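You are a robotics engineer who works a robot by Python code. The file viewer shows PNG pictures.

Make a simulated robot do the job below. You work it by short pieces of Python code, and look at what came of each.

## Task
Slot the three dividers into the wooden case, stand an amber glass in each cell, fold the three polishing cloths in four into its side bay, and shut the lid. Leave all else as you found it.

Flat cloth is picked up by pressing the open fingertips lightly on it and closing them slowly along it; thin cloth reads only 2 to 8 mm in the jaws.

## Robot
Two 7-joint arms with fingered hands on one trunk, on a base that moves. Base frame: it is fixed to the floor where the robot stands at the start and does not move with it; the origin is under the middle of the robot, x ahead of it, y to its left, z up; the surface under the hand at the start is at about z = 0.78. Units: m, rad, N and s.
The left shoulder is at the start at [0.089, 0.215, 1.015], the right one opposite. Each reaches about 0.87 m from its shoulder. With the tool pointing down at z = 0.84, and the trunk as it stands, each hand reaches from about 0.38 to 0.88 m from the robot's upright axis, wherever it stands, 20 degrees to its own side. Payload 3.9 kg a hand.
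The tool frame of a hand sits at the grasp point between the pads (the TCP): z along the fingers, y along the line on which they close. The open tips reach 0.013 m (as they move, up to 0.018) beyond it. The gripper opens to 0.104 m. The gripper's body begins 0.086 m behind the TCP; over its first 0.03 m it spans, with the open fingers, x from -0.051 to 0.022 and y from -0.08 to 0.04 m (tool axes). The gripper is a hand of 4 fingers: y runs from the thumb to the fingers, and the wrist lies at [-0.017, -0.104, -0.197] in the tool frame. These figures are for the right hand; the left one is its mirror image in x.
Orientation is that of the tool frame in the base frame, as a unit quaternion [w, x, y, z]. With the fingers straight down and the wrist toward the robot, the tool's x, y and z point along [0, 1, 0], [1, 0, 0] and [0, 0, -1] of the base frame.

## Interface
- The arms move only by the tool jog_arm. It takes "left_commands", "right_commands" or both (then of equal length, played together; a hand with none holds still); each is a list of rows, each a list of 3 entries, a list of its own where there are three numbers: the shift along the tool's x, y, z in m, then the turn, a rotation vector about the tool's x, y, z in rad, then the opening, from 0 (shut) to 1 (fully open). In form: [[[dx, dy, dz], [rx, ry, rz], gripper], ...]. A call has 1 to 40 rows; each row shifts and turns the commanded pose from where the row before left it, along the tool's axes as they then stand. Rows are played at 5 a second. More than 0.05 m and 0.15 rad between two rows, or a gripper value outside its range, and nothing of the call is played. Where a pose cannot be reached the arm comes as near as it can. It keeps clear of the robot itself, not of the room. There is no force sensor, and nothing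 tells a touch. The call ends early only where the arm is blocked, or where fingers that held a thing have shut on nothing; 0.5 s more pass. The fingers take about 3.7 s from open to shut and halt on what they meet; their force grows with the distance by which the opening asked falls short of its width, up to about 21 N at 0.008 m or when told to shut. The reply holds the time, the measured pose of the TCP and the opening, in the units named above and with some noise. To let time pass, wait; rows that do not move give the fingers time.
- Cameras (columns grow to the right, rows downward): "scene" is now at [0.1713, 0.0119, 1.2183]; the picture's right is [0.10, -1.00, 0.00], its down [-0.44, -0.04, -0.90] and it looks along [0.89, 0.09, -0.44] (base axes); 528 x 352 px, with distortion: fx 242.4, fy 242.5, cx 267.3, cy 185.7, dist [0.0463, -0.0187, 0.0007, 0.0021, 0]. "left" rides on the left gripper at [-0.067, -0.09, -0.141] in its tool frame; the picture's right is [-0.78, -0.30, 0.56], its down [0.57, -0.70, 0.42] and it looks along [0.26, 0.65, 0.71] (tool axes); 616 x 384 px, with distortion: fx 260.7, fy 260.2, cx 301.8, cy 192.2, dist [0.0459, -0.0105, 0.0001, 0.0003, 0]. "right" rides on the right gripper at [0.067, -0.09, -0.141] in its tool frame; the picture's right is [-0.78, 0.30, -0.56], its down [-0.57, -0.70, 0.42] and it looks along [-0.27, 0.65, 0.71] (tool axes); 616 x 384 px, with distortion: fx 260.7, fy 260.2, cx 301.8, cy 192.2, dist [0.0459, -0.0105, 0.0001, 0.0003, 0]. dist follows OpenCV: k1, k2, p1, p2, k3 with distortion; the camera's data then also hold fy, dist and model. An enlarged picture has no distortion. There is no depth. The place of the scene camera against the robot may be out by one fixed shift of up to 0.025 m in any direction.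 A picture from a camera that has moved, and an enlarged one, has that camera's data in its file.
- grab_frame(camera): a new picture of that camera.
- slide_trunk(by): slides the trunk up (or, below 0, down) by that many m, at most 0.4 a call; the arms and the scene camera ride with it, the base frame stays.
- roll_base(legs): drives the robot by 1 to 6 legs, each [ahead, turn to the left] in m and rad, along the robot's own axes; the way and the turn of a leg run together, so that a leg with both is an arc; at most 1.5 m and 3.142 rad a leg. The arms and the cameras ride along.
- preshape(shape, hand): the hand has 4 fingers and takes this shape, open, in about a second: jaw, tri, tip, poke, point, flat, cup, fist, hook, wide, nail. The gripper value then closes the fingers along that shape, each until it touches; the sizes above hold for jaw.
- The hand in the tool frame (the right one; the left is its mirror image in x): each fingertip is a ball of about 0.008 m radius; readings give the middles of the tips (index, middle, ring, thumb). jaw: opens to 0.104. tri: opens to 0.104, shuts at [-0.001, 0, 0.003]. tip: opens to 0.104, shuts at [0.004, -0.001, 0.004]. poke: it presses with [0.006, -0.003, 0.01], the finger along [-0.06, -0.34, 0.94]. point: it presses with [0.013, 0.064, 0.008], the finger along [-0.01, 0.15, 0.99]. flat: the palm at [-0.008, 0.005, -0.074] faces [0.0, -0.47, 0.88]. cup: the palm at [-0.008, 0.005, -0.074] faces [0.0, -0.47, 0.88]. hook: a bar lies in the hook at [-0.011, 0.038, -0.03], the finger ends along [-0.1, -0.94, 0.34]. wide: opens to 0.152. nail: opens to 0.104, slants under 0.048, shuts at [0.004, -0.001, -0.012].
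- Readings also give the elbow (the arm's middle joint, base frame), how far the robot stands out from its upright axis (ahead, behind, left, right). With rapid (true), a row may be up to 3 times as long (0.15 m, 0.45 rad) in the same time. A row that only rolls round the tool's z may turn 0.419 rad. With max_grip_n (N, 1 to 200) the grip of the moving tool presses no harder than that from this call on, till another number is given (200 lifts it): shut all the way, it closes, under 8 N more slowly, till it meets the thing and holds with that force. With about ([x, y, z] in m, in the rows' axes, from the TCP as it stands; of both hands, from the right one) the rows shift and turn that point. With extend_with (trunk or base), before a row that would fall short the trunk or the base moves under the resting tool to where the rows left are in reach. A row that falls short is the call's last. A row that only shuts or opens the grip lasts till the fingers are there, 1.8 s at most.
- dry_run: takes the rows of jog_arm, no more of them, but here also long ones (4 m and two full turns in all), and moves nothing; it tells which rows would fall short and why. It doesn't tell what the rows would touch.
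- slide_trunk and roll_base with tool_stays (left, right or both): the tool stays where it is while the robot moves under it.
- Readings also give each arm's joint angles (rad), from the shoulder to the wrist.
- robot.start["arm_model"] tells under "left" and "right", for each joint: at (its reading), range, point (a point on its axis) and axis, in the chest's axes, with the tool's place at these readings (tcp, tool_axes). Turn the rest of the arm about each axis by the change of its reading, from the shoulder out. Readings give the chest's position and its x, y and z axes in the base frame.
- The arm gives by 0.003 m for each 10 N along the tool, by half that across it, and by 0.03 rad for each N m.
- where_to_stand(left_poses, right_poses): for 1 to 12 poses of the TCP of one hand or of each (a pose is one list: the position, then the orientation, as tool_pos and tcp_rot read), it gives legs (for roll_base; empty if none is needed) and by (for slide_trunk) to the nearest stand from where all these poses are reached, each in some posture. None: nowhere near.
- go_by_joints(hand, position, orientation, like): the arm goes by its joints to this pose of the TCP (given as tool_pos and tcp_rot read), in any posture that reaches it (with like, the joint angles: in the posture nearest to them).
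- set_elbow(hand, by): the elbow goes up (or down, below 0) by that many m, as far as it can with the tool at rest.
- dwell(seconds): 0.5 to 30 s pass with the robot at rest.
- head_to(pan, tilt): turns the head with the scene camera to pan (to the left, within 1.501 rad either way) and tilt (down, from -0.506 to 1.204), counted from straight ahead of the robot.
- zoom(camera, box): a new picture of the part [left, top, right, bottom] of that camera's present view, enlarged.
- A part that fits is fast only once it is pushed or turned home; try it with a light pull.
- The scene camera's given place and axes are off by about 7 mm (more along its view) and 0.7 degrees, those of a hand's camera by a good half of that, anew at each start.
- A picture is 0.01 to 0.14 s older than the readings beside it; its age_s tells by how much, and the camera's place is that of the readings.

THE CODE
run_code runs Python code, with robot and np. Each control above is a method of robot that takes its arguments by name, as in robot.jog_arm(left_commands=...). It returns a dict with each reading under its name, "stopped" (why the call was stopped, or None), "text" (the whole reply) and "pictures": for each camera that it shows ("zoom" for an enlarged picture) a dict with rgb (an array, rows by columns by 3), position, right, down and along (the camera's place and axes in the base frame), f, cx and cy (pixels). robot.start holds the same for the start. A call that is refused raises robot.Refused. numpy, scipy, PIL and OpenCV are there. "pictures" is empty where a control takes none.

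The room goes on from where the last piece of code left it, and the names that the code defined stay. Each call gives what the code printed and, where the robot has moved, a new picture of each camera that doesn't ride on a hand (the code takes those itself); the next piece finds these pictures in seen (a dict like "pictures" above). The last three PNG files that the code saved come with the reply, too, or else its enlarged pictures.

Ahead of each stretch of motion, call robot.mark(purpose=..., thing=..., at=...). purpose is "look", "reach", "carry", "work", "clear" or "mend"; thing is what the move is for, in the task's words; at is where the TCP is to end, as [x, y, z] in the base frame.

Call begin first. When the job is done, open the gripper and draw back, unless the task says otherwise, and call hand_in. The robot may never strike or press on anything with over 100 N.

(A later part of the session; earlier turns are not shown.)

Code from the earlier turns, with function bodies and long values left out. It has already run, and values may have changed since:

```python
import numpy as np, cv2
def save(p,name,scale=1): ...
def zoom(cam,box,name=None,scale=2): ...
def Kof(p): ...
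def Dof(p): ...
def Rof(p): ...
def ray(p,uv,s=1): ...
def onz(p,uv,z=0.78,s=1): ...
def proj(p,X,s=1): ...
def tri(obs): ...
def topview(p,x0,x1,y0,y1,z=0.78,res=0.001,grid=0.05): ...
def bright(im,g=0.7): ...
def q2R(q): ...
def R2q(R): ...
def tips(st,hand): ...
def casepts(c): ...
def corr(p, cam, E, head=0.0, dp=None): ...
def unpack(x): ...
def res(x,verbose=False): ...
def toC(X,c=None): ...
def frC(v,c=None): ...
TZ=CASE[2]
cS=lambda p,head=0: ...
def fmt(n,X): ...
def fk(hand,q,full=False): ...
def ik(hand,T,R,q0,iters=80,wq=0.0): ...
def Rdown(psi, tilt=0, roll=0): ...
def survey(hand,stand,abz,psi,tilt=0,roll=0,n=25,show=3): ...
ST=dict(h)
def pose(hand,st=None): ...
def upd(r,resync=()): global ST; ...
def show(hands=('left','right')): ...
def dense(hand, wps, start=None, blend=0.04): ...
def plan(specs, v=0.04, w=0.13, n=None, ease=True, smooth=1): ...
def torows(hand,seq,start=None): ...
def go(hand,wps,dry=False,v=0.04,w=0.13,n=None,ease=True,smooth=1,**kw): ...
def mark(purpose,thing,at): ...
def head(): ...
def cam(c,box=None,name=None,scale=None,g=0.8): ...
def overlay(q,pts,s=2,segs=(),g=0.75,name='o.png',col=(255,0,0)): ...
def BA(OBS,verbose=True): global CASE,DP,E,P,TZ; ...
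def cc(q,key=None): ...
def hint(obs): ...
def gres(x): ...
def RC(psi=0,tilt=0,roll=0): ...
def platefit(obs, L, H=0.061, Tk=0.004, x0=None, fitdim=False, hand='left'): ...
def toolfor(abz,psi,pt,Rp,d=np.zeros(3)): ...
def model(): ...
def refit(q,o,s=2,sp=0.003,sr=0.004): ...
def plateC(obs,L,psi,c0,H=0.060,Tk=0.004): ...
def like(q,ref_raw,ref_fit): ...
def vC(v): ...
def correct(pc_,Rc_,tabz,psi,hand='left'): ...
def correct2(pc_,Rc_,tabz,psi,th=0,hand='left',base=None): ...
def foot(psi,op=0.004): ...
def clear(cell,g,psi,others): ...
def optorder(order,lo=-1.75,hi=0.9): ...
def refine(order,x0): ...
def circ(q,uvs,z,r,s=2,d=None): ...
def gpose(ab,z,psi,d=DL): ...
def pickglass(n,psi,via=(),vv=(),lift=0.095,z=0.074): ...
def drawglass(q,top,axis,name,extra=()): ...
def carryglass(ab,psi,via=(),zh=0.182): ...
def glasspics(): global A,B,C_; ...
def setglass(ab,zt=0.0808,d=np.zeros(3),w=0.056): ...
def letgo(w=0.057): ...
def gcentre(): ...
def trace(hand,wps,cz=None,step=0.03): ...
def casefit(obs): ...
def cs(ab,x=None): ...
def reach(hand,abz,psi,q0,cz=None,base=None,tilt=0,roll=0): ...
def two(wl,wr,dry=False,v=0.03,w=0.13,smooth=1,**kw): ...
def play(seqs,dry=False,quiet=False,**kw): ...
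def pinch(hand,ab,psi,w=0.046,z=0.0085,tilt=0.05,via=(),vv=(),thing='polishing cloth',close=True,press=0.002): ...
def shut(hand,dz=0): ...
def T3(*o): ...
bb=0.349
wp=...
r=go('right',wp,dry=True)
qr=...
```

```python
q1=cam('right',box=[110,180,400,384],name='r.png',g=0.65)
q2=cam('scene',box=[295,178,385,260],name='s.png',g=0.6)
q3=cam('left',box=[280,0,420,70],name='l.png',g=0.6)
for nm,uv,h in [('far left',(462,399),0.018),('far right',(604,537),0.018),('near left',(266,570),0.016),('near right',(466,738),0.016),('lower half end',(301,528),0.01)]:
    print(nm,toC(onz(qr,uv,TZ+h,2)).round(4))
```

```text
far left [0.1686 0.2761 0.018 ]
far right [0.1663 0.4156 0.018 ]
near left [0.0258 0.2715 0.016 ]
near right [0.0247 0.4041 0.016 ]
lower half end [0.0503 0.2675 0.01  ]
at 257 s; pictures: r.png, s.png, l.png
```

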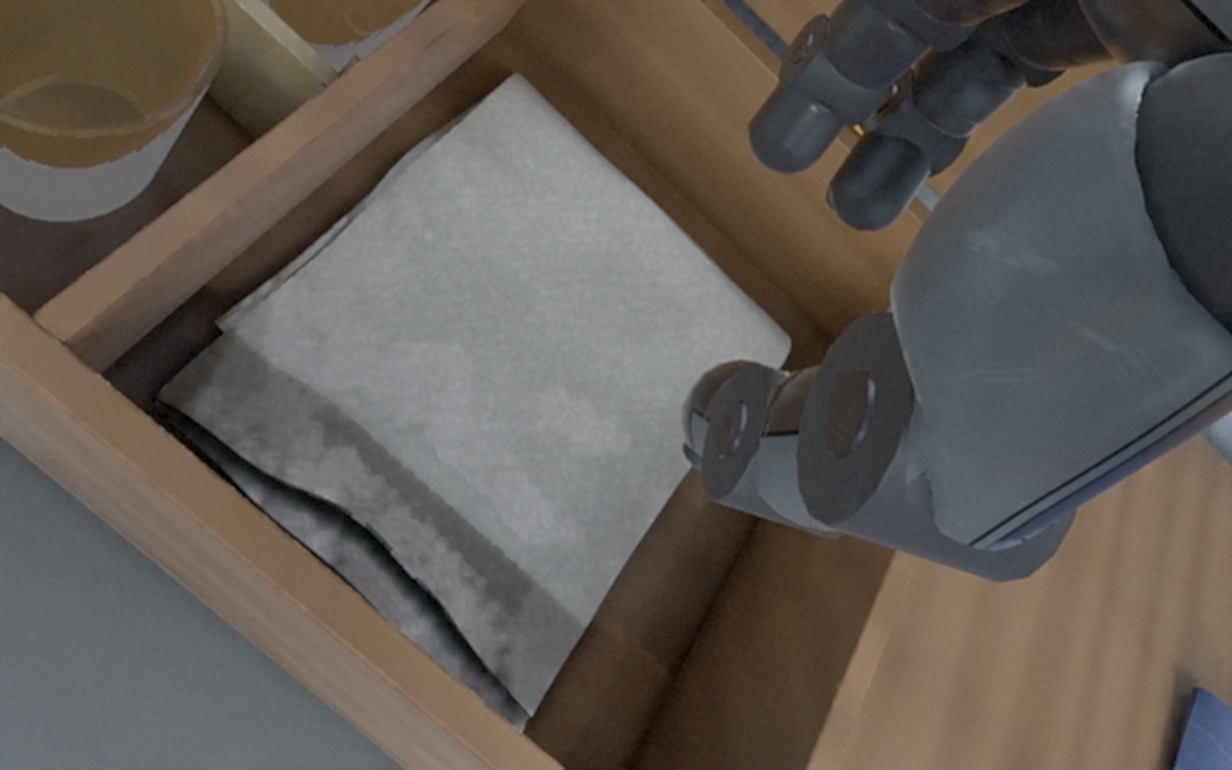

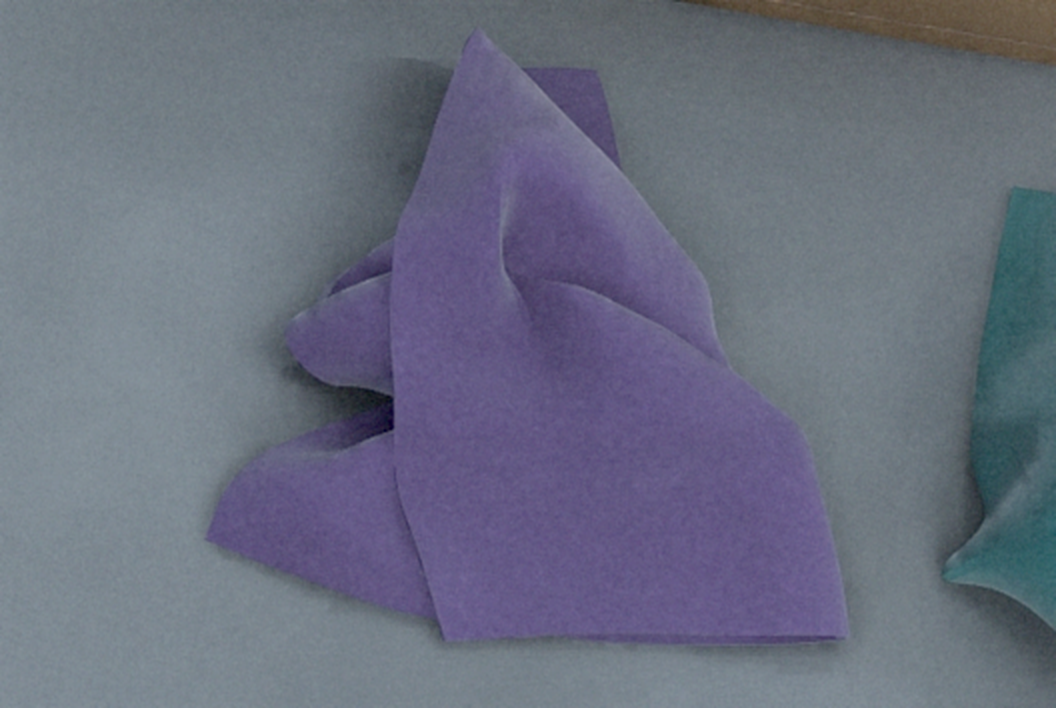

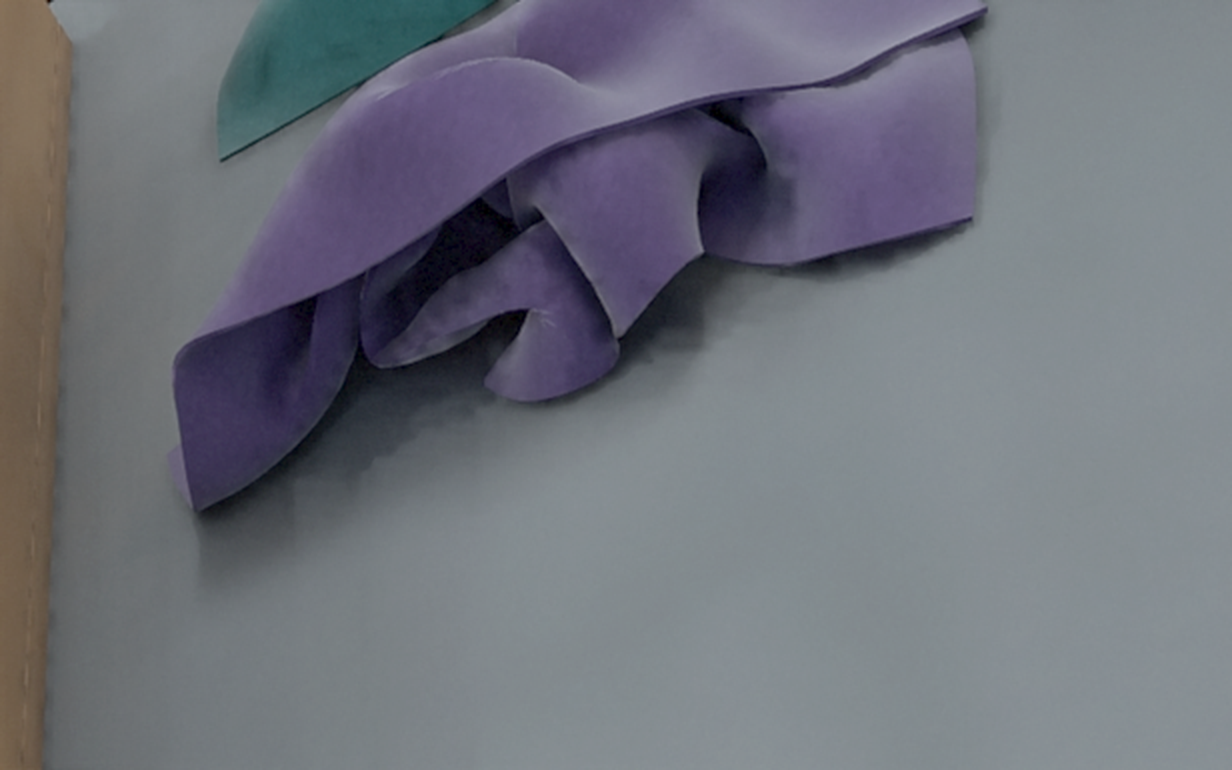

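```python
print('P1',T3((q2,(446,638),2),(q3,(987,10),2)))
print('P4',T3((q2,(207,540),2),(q3,(972,219),2)))
print('tip',T3((q2,(478,30),2),(q3,(178,352),2)))
print('P2',toC(onz(q2,(600,70),TZ+0.002,2)).round(4))
print('fold',toC(onz(q2,(847,637),TZ+0.008,2)).round(4))
def curve(qa,pa,qb,pb,sa=2,sb=2):
    # points pa in qa matched by epipolar to polyline pb in qb
    pb=np.array(pb,float);D=np.vstack([np.linspace(pb[i],pb[i+1],30) for i in range(len(pb)-1)]);out=[]
    for u in pa:
        rs=[tri([(qa,u,sa),(qb,d,sb)]) for d in D];k=int(np.argmin([np.sum(r_[1]) for r_ in rs]));out.append(toC(rs[k][0]));print(u,out[-1].round(4),np.round(rs[k][1],4))
    return np.array(out)
h=curve(q2,[(432,600),(415,535),(398,480),(394,400),(392,300),(400,220),(440,120)],q3,[(987,10),(900,42),(835,80),(720,95),(600,128),(520,165),(440,228),(360,275),(260,315),(195,340)])
print('lower hem');h=curve(q2,[(260,560),(340,590),(420,613)],q3,[(972,219),(976,120),(972,60),(962,28)])
```

```text
P1 (array([-0.2341,  0.1595, -0.0049]), array([0.0007, 0.0007]))
P4 (array([-0.2196,  0.0975, -0.0058]), array([0.0011, 0.0011]))
tip (array([-0.0609,  0.1507,  0.0361]), array([0.0012, 0.0012]))
P2 [-0.0372  0.1934  0.002 ]
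fold [-0.2192  0.2529  0.008 ]
(432, 600) [-0.2278  0.1544 -0.0002] [0. 0.]
(415, 535) [-0.2142  0.148   0.0063] [0. 0.]
(398, 480) [-0.2023  0.142   0.011 ] [0.0001 0.0001]
(394, 400) [-0.1858  0.1377  0.022 ] [0.0001 0.0001]
(392, 300) [-0.1624  0.1336  0.0331] [0. 0.]
(400, 220) [-0.1377  0.1333  0.036 ] [0. 0.]
(440, 120) [-0.0978  0.142   0.0338] [0.0001 0.0001]
lower hem
(260, 560) [-0.2186  0.1119 -0.014 ] [0.0001 0.0001]
(340, 590) [-0.2236  0.1329 -0.0121] [0. 0.]
(420, 613) [-0.228   0.1528 -0.0077] [0. 0.]
at 257 s; pictures: none, as the robot has not moved
```

```python
P4=toC(onz(q2,(207,540),TZ+0.003,2));P1=toC(onz(q2,(446,638),TZ+0.006,2));print(P4.round(4),P1.round(4))
mark('reach','purple polishing cloth, near-left corner',frC([P4[0]+0.008,P4[1]+0.011,0.0085]))
upd(robot.roll_base(legs=[[-0.08,0]]),resync=('left','right'));show()
ps=-0.95
hov=np.array([P4[0]+0.013*np.cos(ps),P4[1]-0.013*np.sin(ps),0.05])
wl=[(frC([-0.225,-0.05,0.12]),RC(-1.05,0.05),0.3),(frC(hov),RC(ps,0.05),0.29)]
wr=[(frC([-0.07,0.35,0.2]),RC(0.5,0),0.4),(frC([-0.13,0.36,0.2]),RC(0.8,0),0.45)]
r=two(wl,wr,dry=True,v=0.04)
if 'every row' in r['text']:
    two(wl,wr,v=0.04)
    ql=cam('left',name='l.png',g=0.65);qr=cam('right',name='r.png',g=0.65)
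    print(toC(tips(ST,'left')).round(4))
```

```text
[-0.2259  0.0968  0.003 ] [-0.2409  0.1574  0.006 ]
left pos [0.5608 0.6447 0.9351] C [-0.2162 -0.3168  0.1492] err [0. 0. 0.] rot [0. 0. 0.] w 0.0361 q [1.468, 1.653, -1.457, 1.525, 2.435, -1.246, -1.187] elb [-0.59 -0.39  0.39]
right pos [ 0.6755 -0.035   0.9738] C [-0.006   0.3397  0.1879] err [0. 0. 0.] rot [0. 0. 0.] w 0.0372 q [1.422, 1.131, -1.222, 1.417, 1.395, -1.044, 0.492] elb [-0.43  0.5   0.35]
t 259.1 stopped None base [-0.0331, 0.3061, -0.112] chest [-0.028, 0.3058, 1.0783]
dry 13 every row is in reach
left fingertips at the last pose, as now bent (base frame): [[0.501, 0.198, 0.833], [0.519, 0.207, 0.833], [0.519, 0.248, 0.89], [0.484, 0.249, 0.832]]
right fingertips at the last pose, as now bent (base frame): [[0.564, -0.015, 0.983], [0.576, -0.03, 0.983], [0.561, -0.066, 1.041], [0.527, -0.054, 0.984]]
left pos [0.4961 0.2249 0.8361] C [-0.2206  0.1079  0.0502] err [-0.0023 -0.0002  0.0002] rot [-0.     0.004  0.001] w 0.0308 q [1.527, 1.011, -1.672, 2.075, 1.093, -0.565, 0.674] elb [-0.44 -0.29  0.35]
right pos [ 0.5487 -0.0379  0.9864] C [-0.1311  0.3606  0.2005] err [-0.0012 -0.0004  0.0005] rot [-0.001 -0.006 -0.001] w 0.0456 q [1.243, 1.501, -1.0, 1.78, 1.885, -1.052, -0.206] elb [-0.52  0.57  0.36]
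t 262.2 stopped None base [-0.0331, 0.3061, -0.112] chest [-0.0293, 0.3058, 1.0776]
[[-0.214   0.1314  0.0478]
 [-0.1977  0.1209  0.048 ]
 [-0.2024  0.0829  0.1045]
 [-0.2343  0.0883  0.0458]]
at 262 s; pictures: scene, l.png, r.png
```

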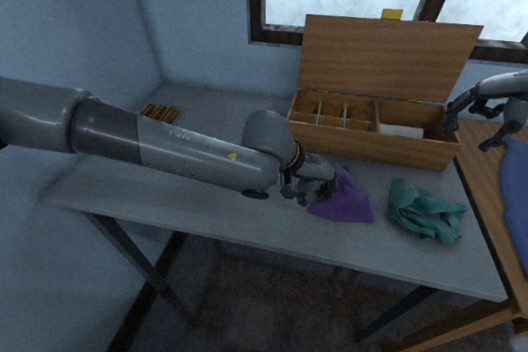

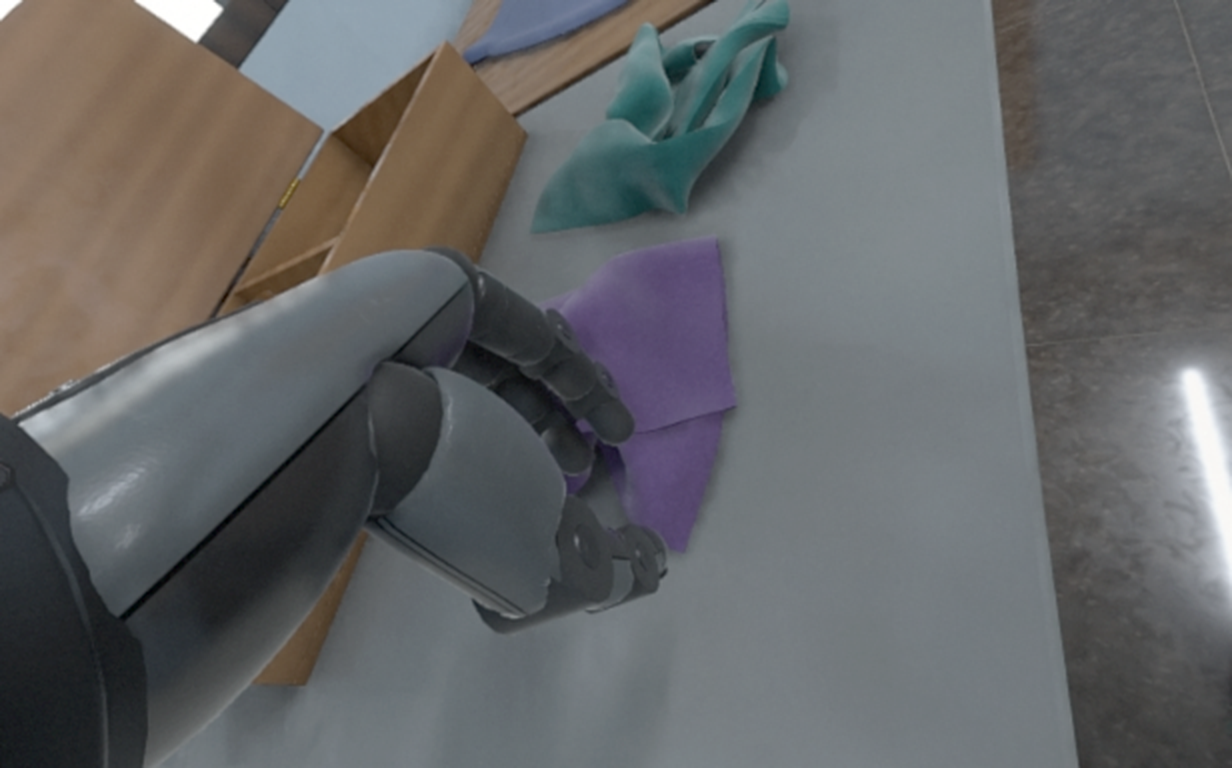

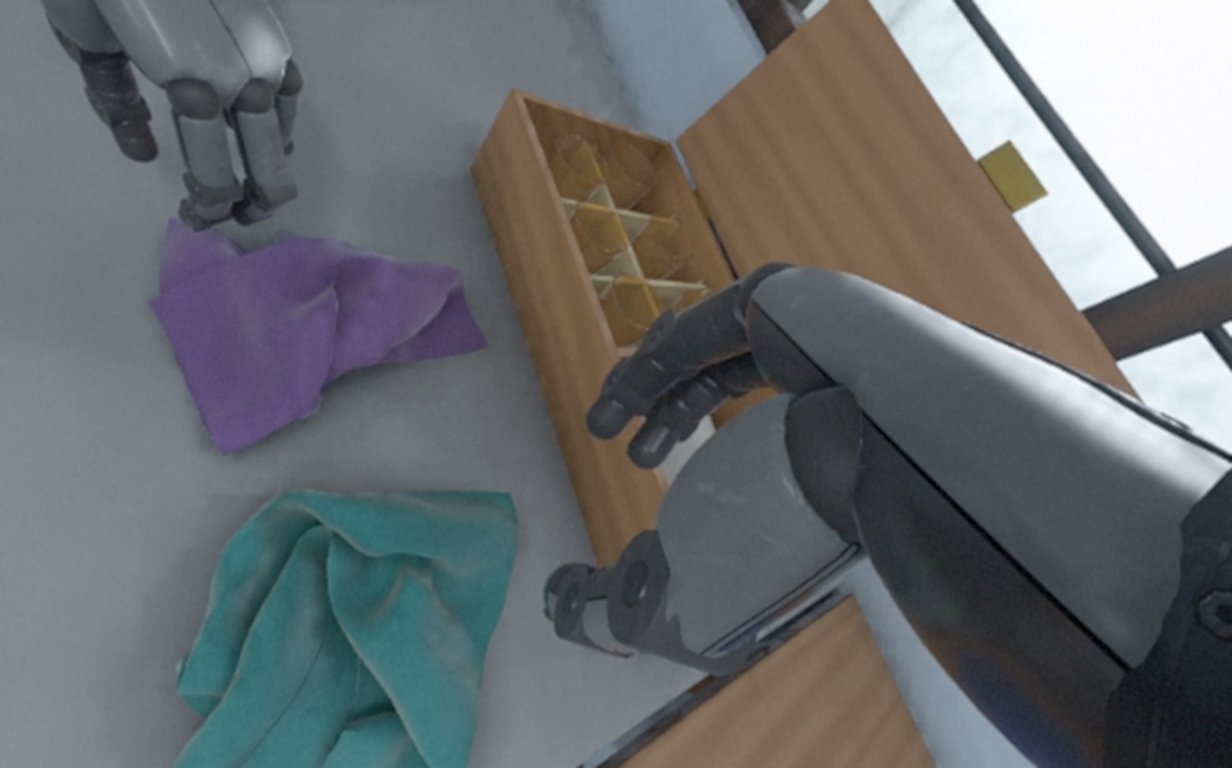

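```python
qz=cam('left',box=[260,150,420,300],name=None)
print('P4',toC(onz(ql,(684,552),TZ+0.003,2)).round(4),T3((ql,(684,552),2),(qr,(170,219),2)))
print('P1',T3((ql,(736,406),2),(qr,(150,302),2)))
tp=toC(tips(ST,'left'));land=[frC([t[0],t[1],0.004]) for t in tp[[0,1,3]]]
overlay(qz,land,g=0.55)
tealR=cam('right',box=[60,220,300,384],name='t1.png',g=0.6)
tealL=cam('left',box=[250,0,420,125],name='t2.png',g=0.6)
```

```text
P4 [-0.2228  0.0962  0.003 ] (array([-0.2201,  0.0985, -0.006 ]), array([0.0024, 0.0024]))
P1 (array([-0.2343,  0.1603, -0.0046]), array([0.002, 0.002]))
at 262 s; pictures: o.png, t1.png, t2.png
```

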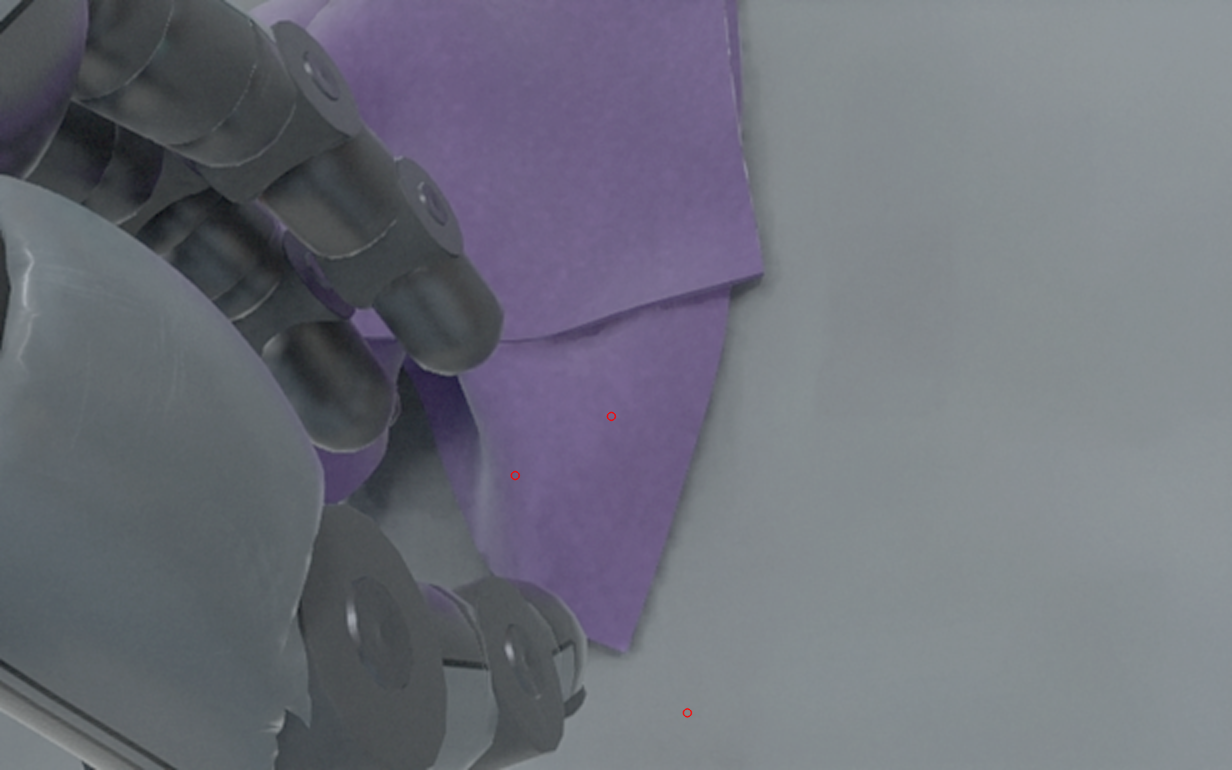

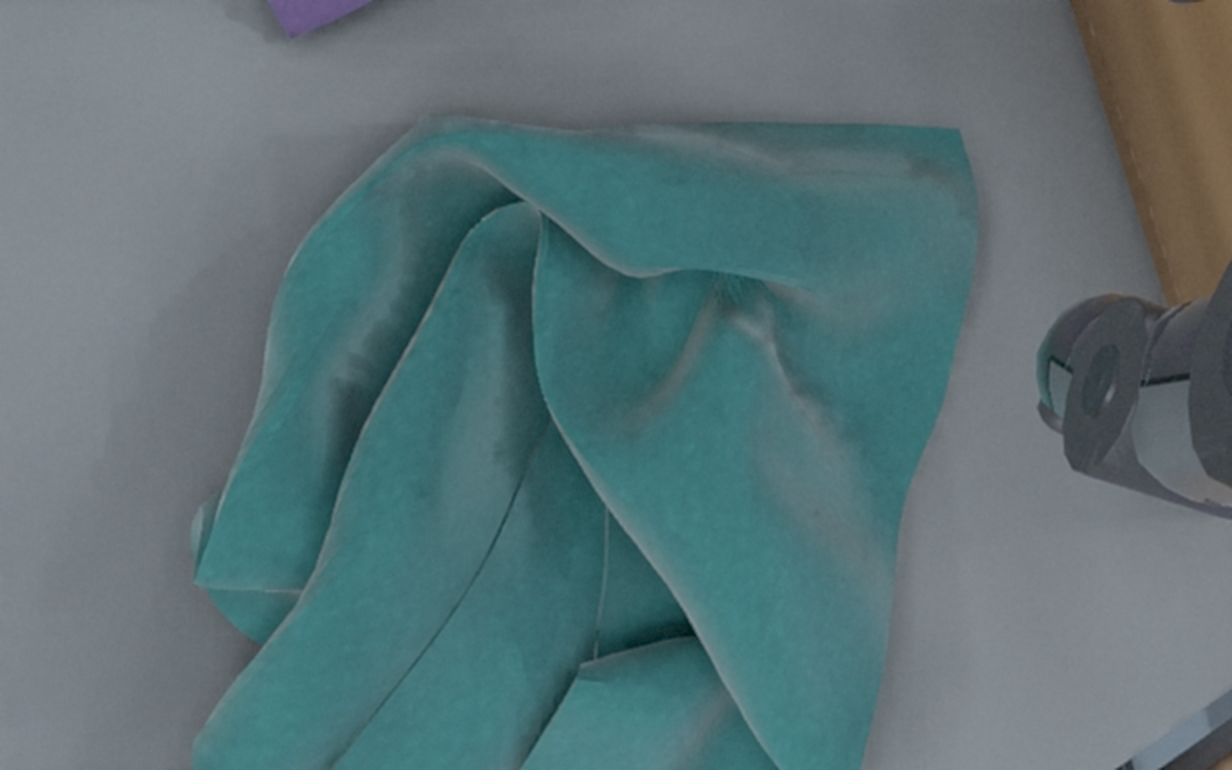

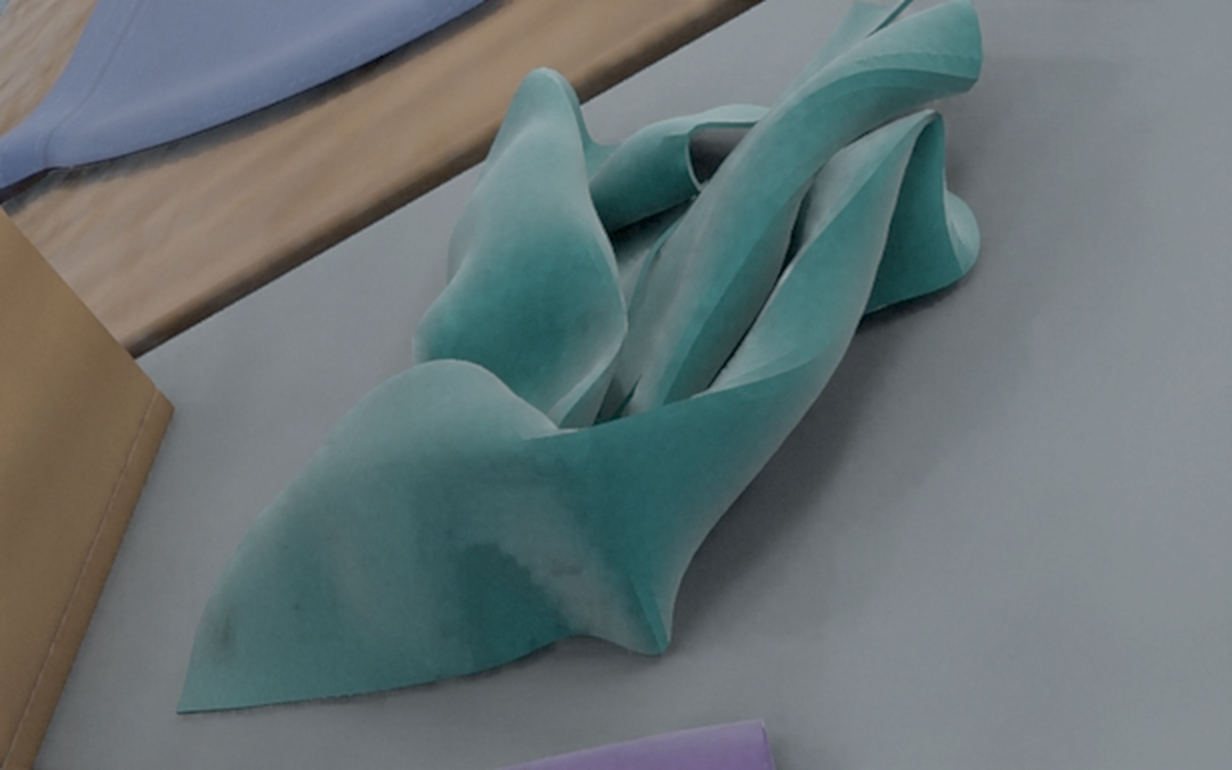

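```python
p_=frC([-0.2205,0.110,0.0085]);R_=RC(-1.0,0.05)
mark('reach','purple polishing cloth, near-left corner',p_)
go('left',[(p_+[0,0,0.02],R_,0.29),(p_+[0,0,0.006],),(p_,)],v=[0.015,0.008,0.003],smooth=0)
ez=ST['left_tool_pos'][2]-p_[2];print(ez)
shut('left',dz=min(0,ez-0.0025) if ez<0.002 else 0)
ql=cam('left',box=[260,150,420,300],name='l.png',g=0.55);qr=cam('right',box=[30,60,190,190],name='r.png',g=0.55)
```

```text
left pos [0.4945 0.2224 0.7982] C [-0.2218  0.1106  0.0123] err [-0.0014 -0.0004  0.0038] rot [0.002 0.006 0.001] w 0.0312 q [1.454, 0.962, -1.693, 2.019, 1.033, -0.515, 0.632] elb [-0.43 -0.28  0.32]
t 263.8 stopped None base [-0.0331, 0.3061, -0.112] chest [-0.0299, 0.306, 1.0778]
0.0038422180176049814
left pos [0.4941 0.2229 0.7967] C [-0.2222  0.1102  0.0108] err [-0.0018  0.0001  0.0023] rot [-0.004  0.003  0.001] w 0.0042 q [1.447, 0.963, -1.693, 2.021, 1.021, -0.511, 0.637] elb [-0.43 -0.28  0.32]
t 266.4 stopped None base [-0.0331, 0.3061, -0.112] chest [-0.0298, 0.3061, 1.0777]
[[-0.0084, 0.0099, 0.0031], [0.0115, 0.002, -0.0003], [0.0295, -0.0038, -0.065], [-0.0002, -0.0035, 0.0]]
at 266 s; pictures: scene, l.png, r.png
```

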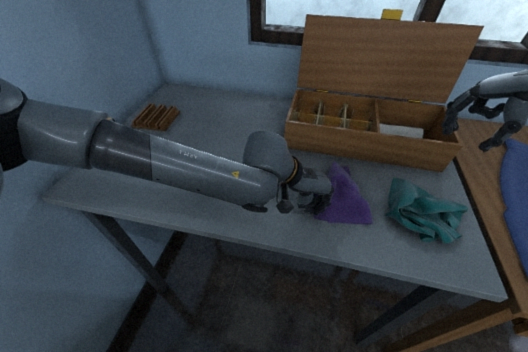

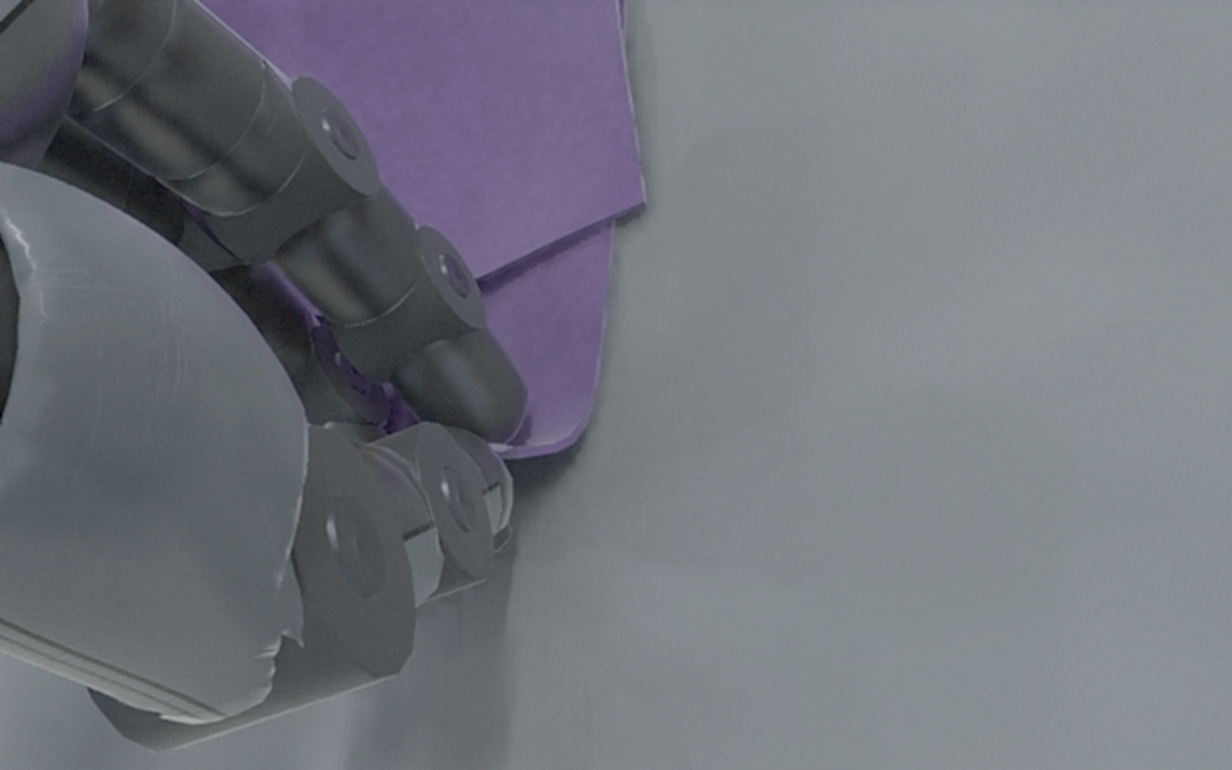

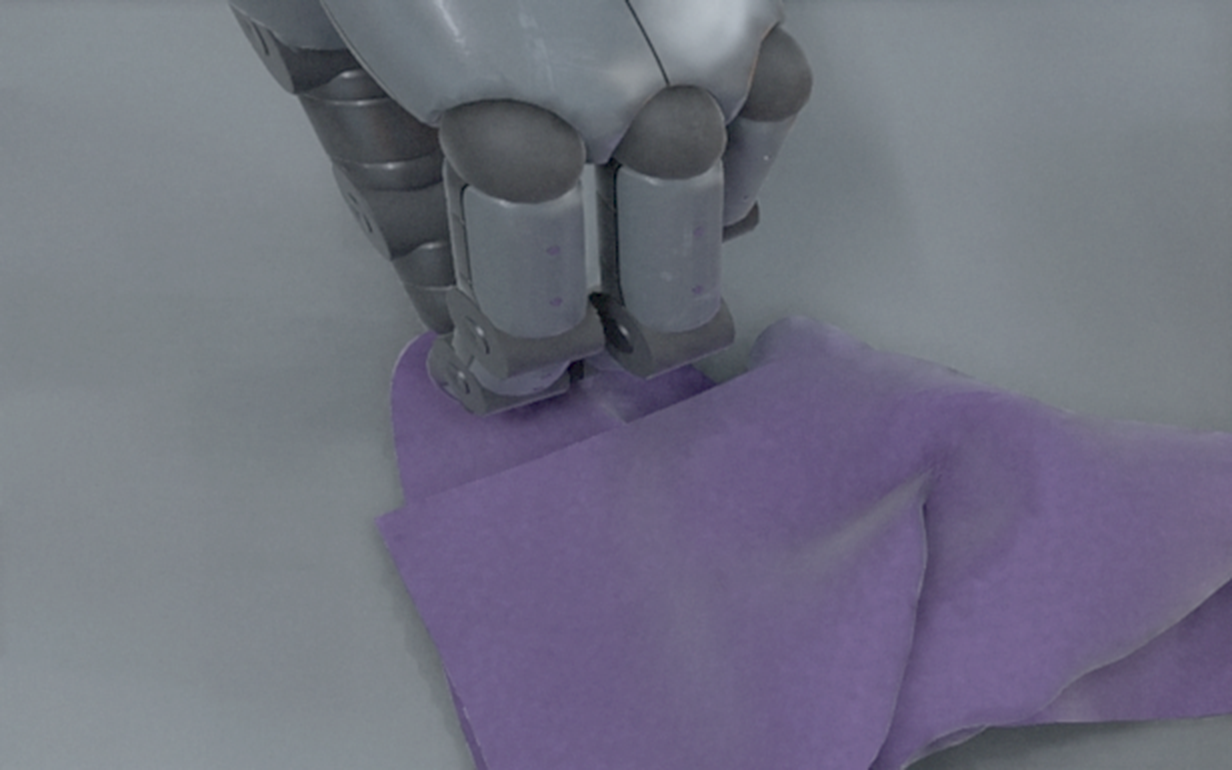

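```python
wl=[(frC([-0.222,0.108,0.04]),RC(-1.0,0.05)),(frC([-0.20,0.10,0.2]),RC(-0.75,0.2)),(frC([-0.17,0.05,0.36]),RC(-0.4,0.35)),(frC([-0.15,0.0,0.44]),RC(-0.2,0.45))]
trace('left',wl)
q0=np.array(ST['right_joint angles'])
for ro in (0.9,1.2,1.57):
  for ps in (0,0.4,-0.4):
    q=reach('right',(-0.15,0.08,0.18),ps,q0,roll=ro)
r=go('left',wl,dry=True)
if 'every row' in r['text']:
    mark('work','purple polishing cloth: lift it by a corner so it hangs out',wl[-1][0])
    go('left',wl,v=[0.012,0.03,0.035,0.03])
    qs=cam('scene',name='s.png',g=0.7);ql=cam('left',name='l.png',g=0.65);qr=cam('right',name='r.png',g=0.65)
```

```text
err 0.0001 minb -0.321 margin 0.33 [ 1.99  1.33 -1.36  2.02  1.25 -1.07  1.11] elb [-0.52 -0.32  0.46] wr [-0.32 -0.05  0.57]
right (-0.15, 0.08, 0.18) 0 err 0.000 margin 0.42 [ 1.13  1.18 -1.18  2.09  0.82 -0.54  1.9 ] elb [-0.46  0.53  0.29]
right (-0.15, 0.08, 0.18) 0.4 err 0.000 margin 0.68 [ 1.24  1.12 -1.12  1.84  1.91 -0.56  0.74] elb [-0.44  0.51  0.31]
right (-0.15, 0.08, 0.18) -0.4 err 0.000 margin 0.33 [ 1.02  1.03 -1.1   2.18  0.39 -1.04  2.36] elb [-0.45  0.51  0.25]
right (-0.15, 0.08, 0.18) 0 err 0.000 margin 0.46 [ 0.75  1.05 -0.89  2.05  0.71 -0.38  1.89] elb [-0.49  0.53  0.2 ]
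right (-0.15, 0.08, 0.18) 0.4 err 0.000 margin 0.54 [ 1.08  1.07 -0.99  1.73  2.32 -0.53  0.43] elb [-0.44  0.51  0.27]
right (-0.15, 0.08, 0.18) -0.4 err 0.000 margin 0.38 [ 0.58  0.82 -0.82  2.14  0.04 -0.85  2.34] elb [-0.5   0.5   0.13]
right (-0.15, 0.08, 0.18) 0 err 0.000 margin 0.39 [ 0.9   1.13 -1.01  1.99  2.47  0.12  0.45] elb [-0.47  0.54  0.24]
right (-0.15, 0.08, 0.18) 0.4 err 0.000 margin 0.11 [ 0.89  0.95 -0.83  1.57  2.75 -0.61  0.1 ] elb [-0.45  0.5   0.21]
right (-0.15, 0.08, 0.18) -0.4 err 0.000 margin 0.10 [ 1.44  1.13 -1.61  2.16  2.76  0.89  0.46] elb [-0.43  0.5   0.34]
dry 14 every row is in reach
left fingertips at the last pose, as now bent (base frame): [[0.586, 0.311, 1.228], [0.584, 0.331, 1.227], [0.559, 0.36, 1.282], [0.577, 0.322, 1.225]]
left pos [0.5783 0.3214 1.2272] C [-0.1529  0.0007  0.4413] err [-0.003  -0.0003  0.0013] rot [-0.003 -0.002  0.004] w 0.0 q [2.009, 1.347, -1.377, 2.04, 1.25, -1.059, 1.117] elb [-0.53 -0.32  0.47]
t 270.5 stopped None base [-0.0331, 0.3061, -0.112] chest [-0.0295, 0.3057, 1.0797]
at 273 s; pictures: scene, s.png, l.png, r.png
```

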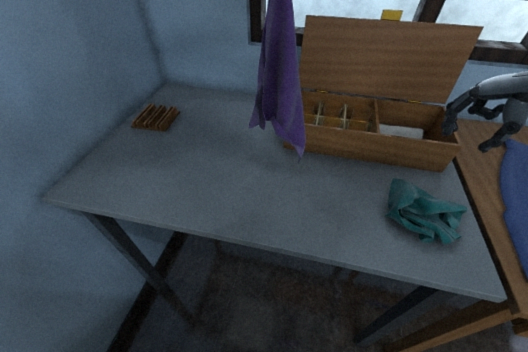

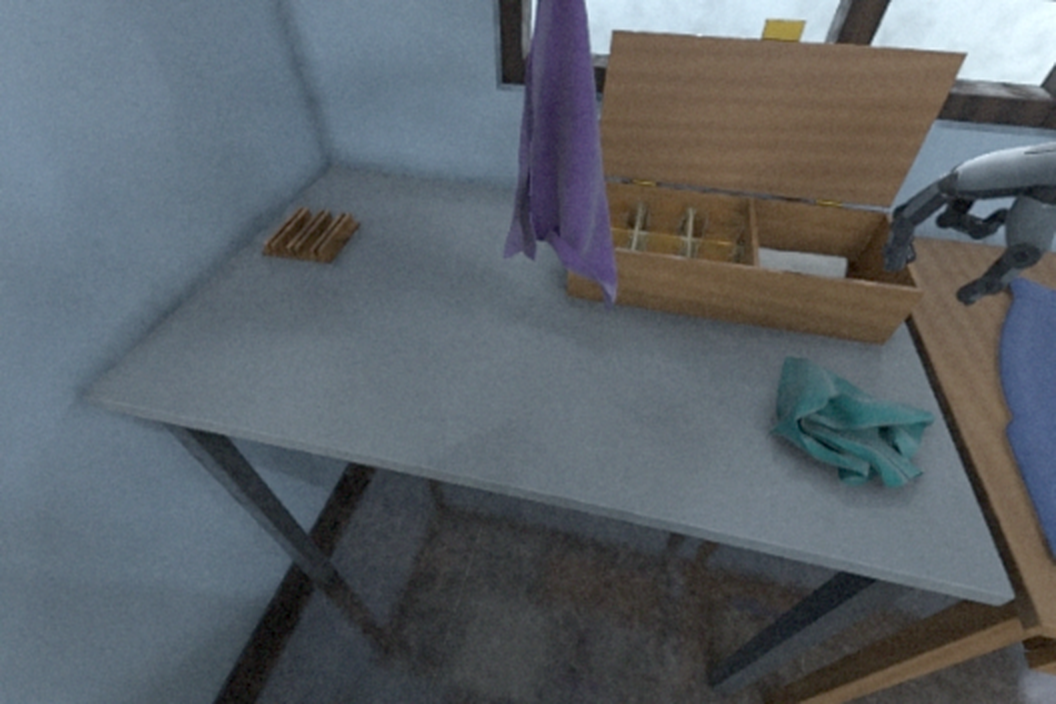

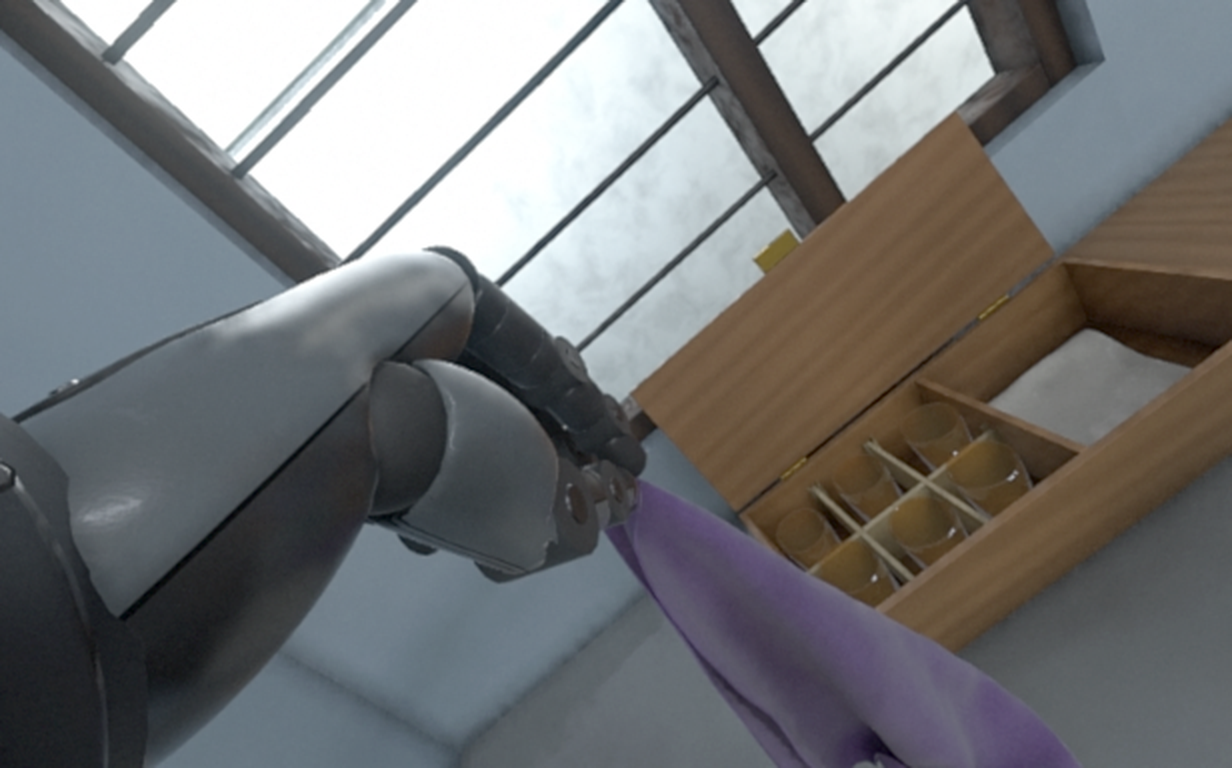

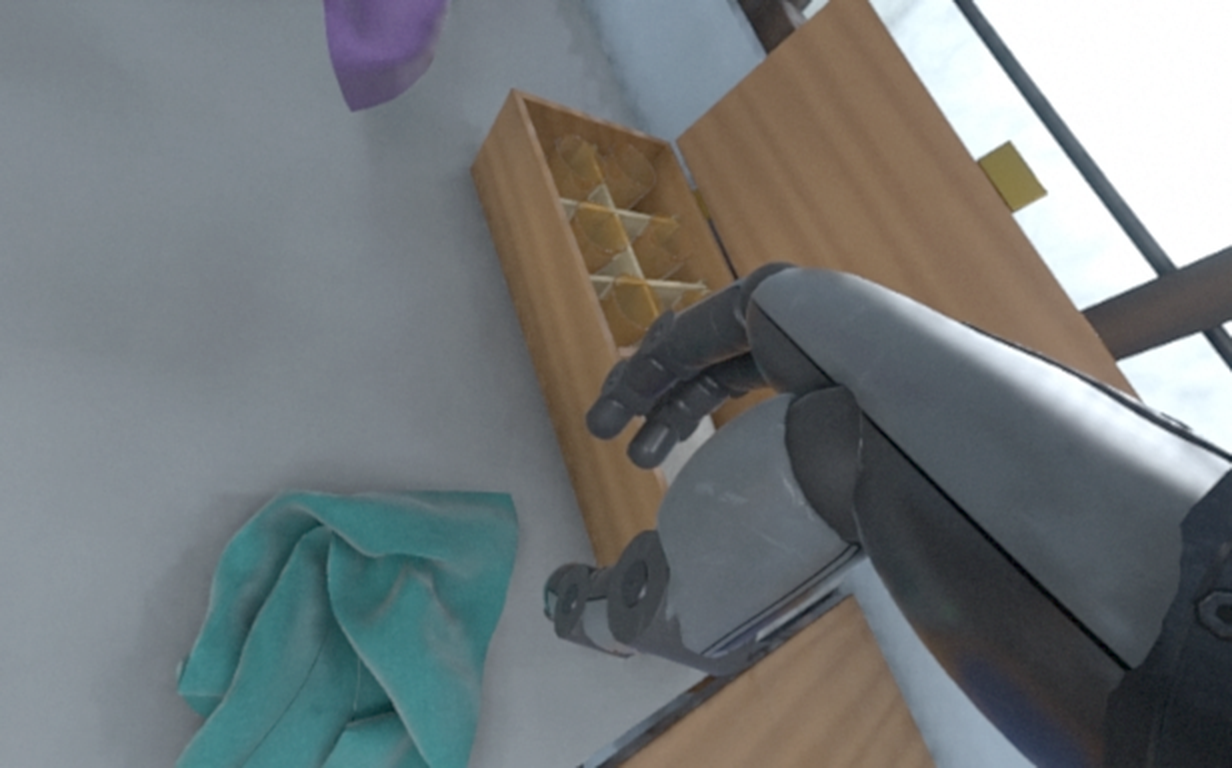

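```python
z1=cam('scene',box=[210,60,350,160],name='s.png',g=0.55)
z2=cam('left',box=[280,220,560,384],name='l.png',g=0.55)
z3=cam('right',box=[130,0,260,80],name='r.png',g=0.55)
print(ST['left_fingertips'])
```

```text
[[-0.0066, 0.008, 0.003], [0.0108, 0.0007, 0.0003], [0.0295, -0.0038, -0.065], [0.0008, -0.0018, -0.0001]]
at 274 s; pictures: s.png, l.png, r.png
```

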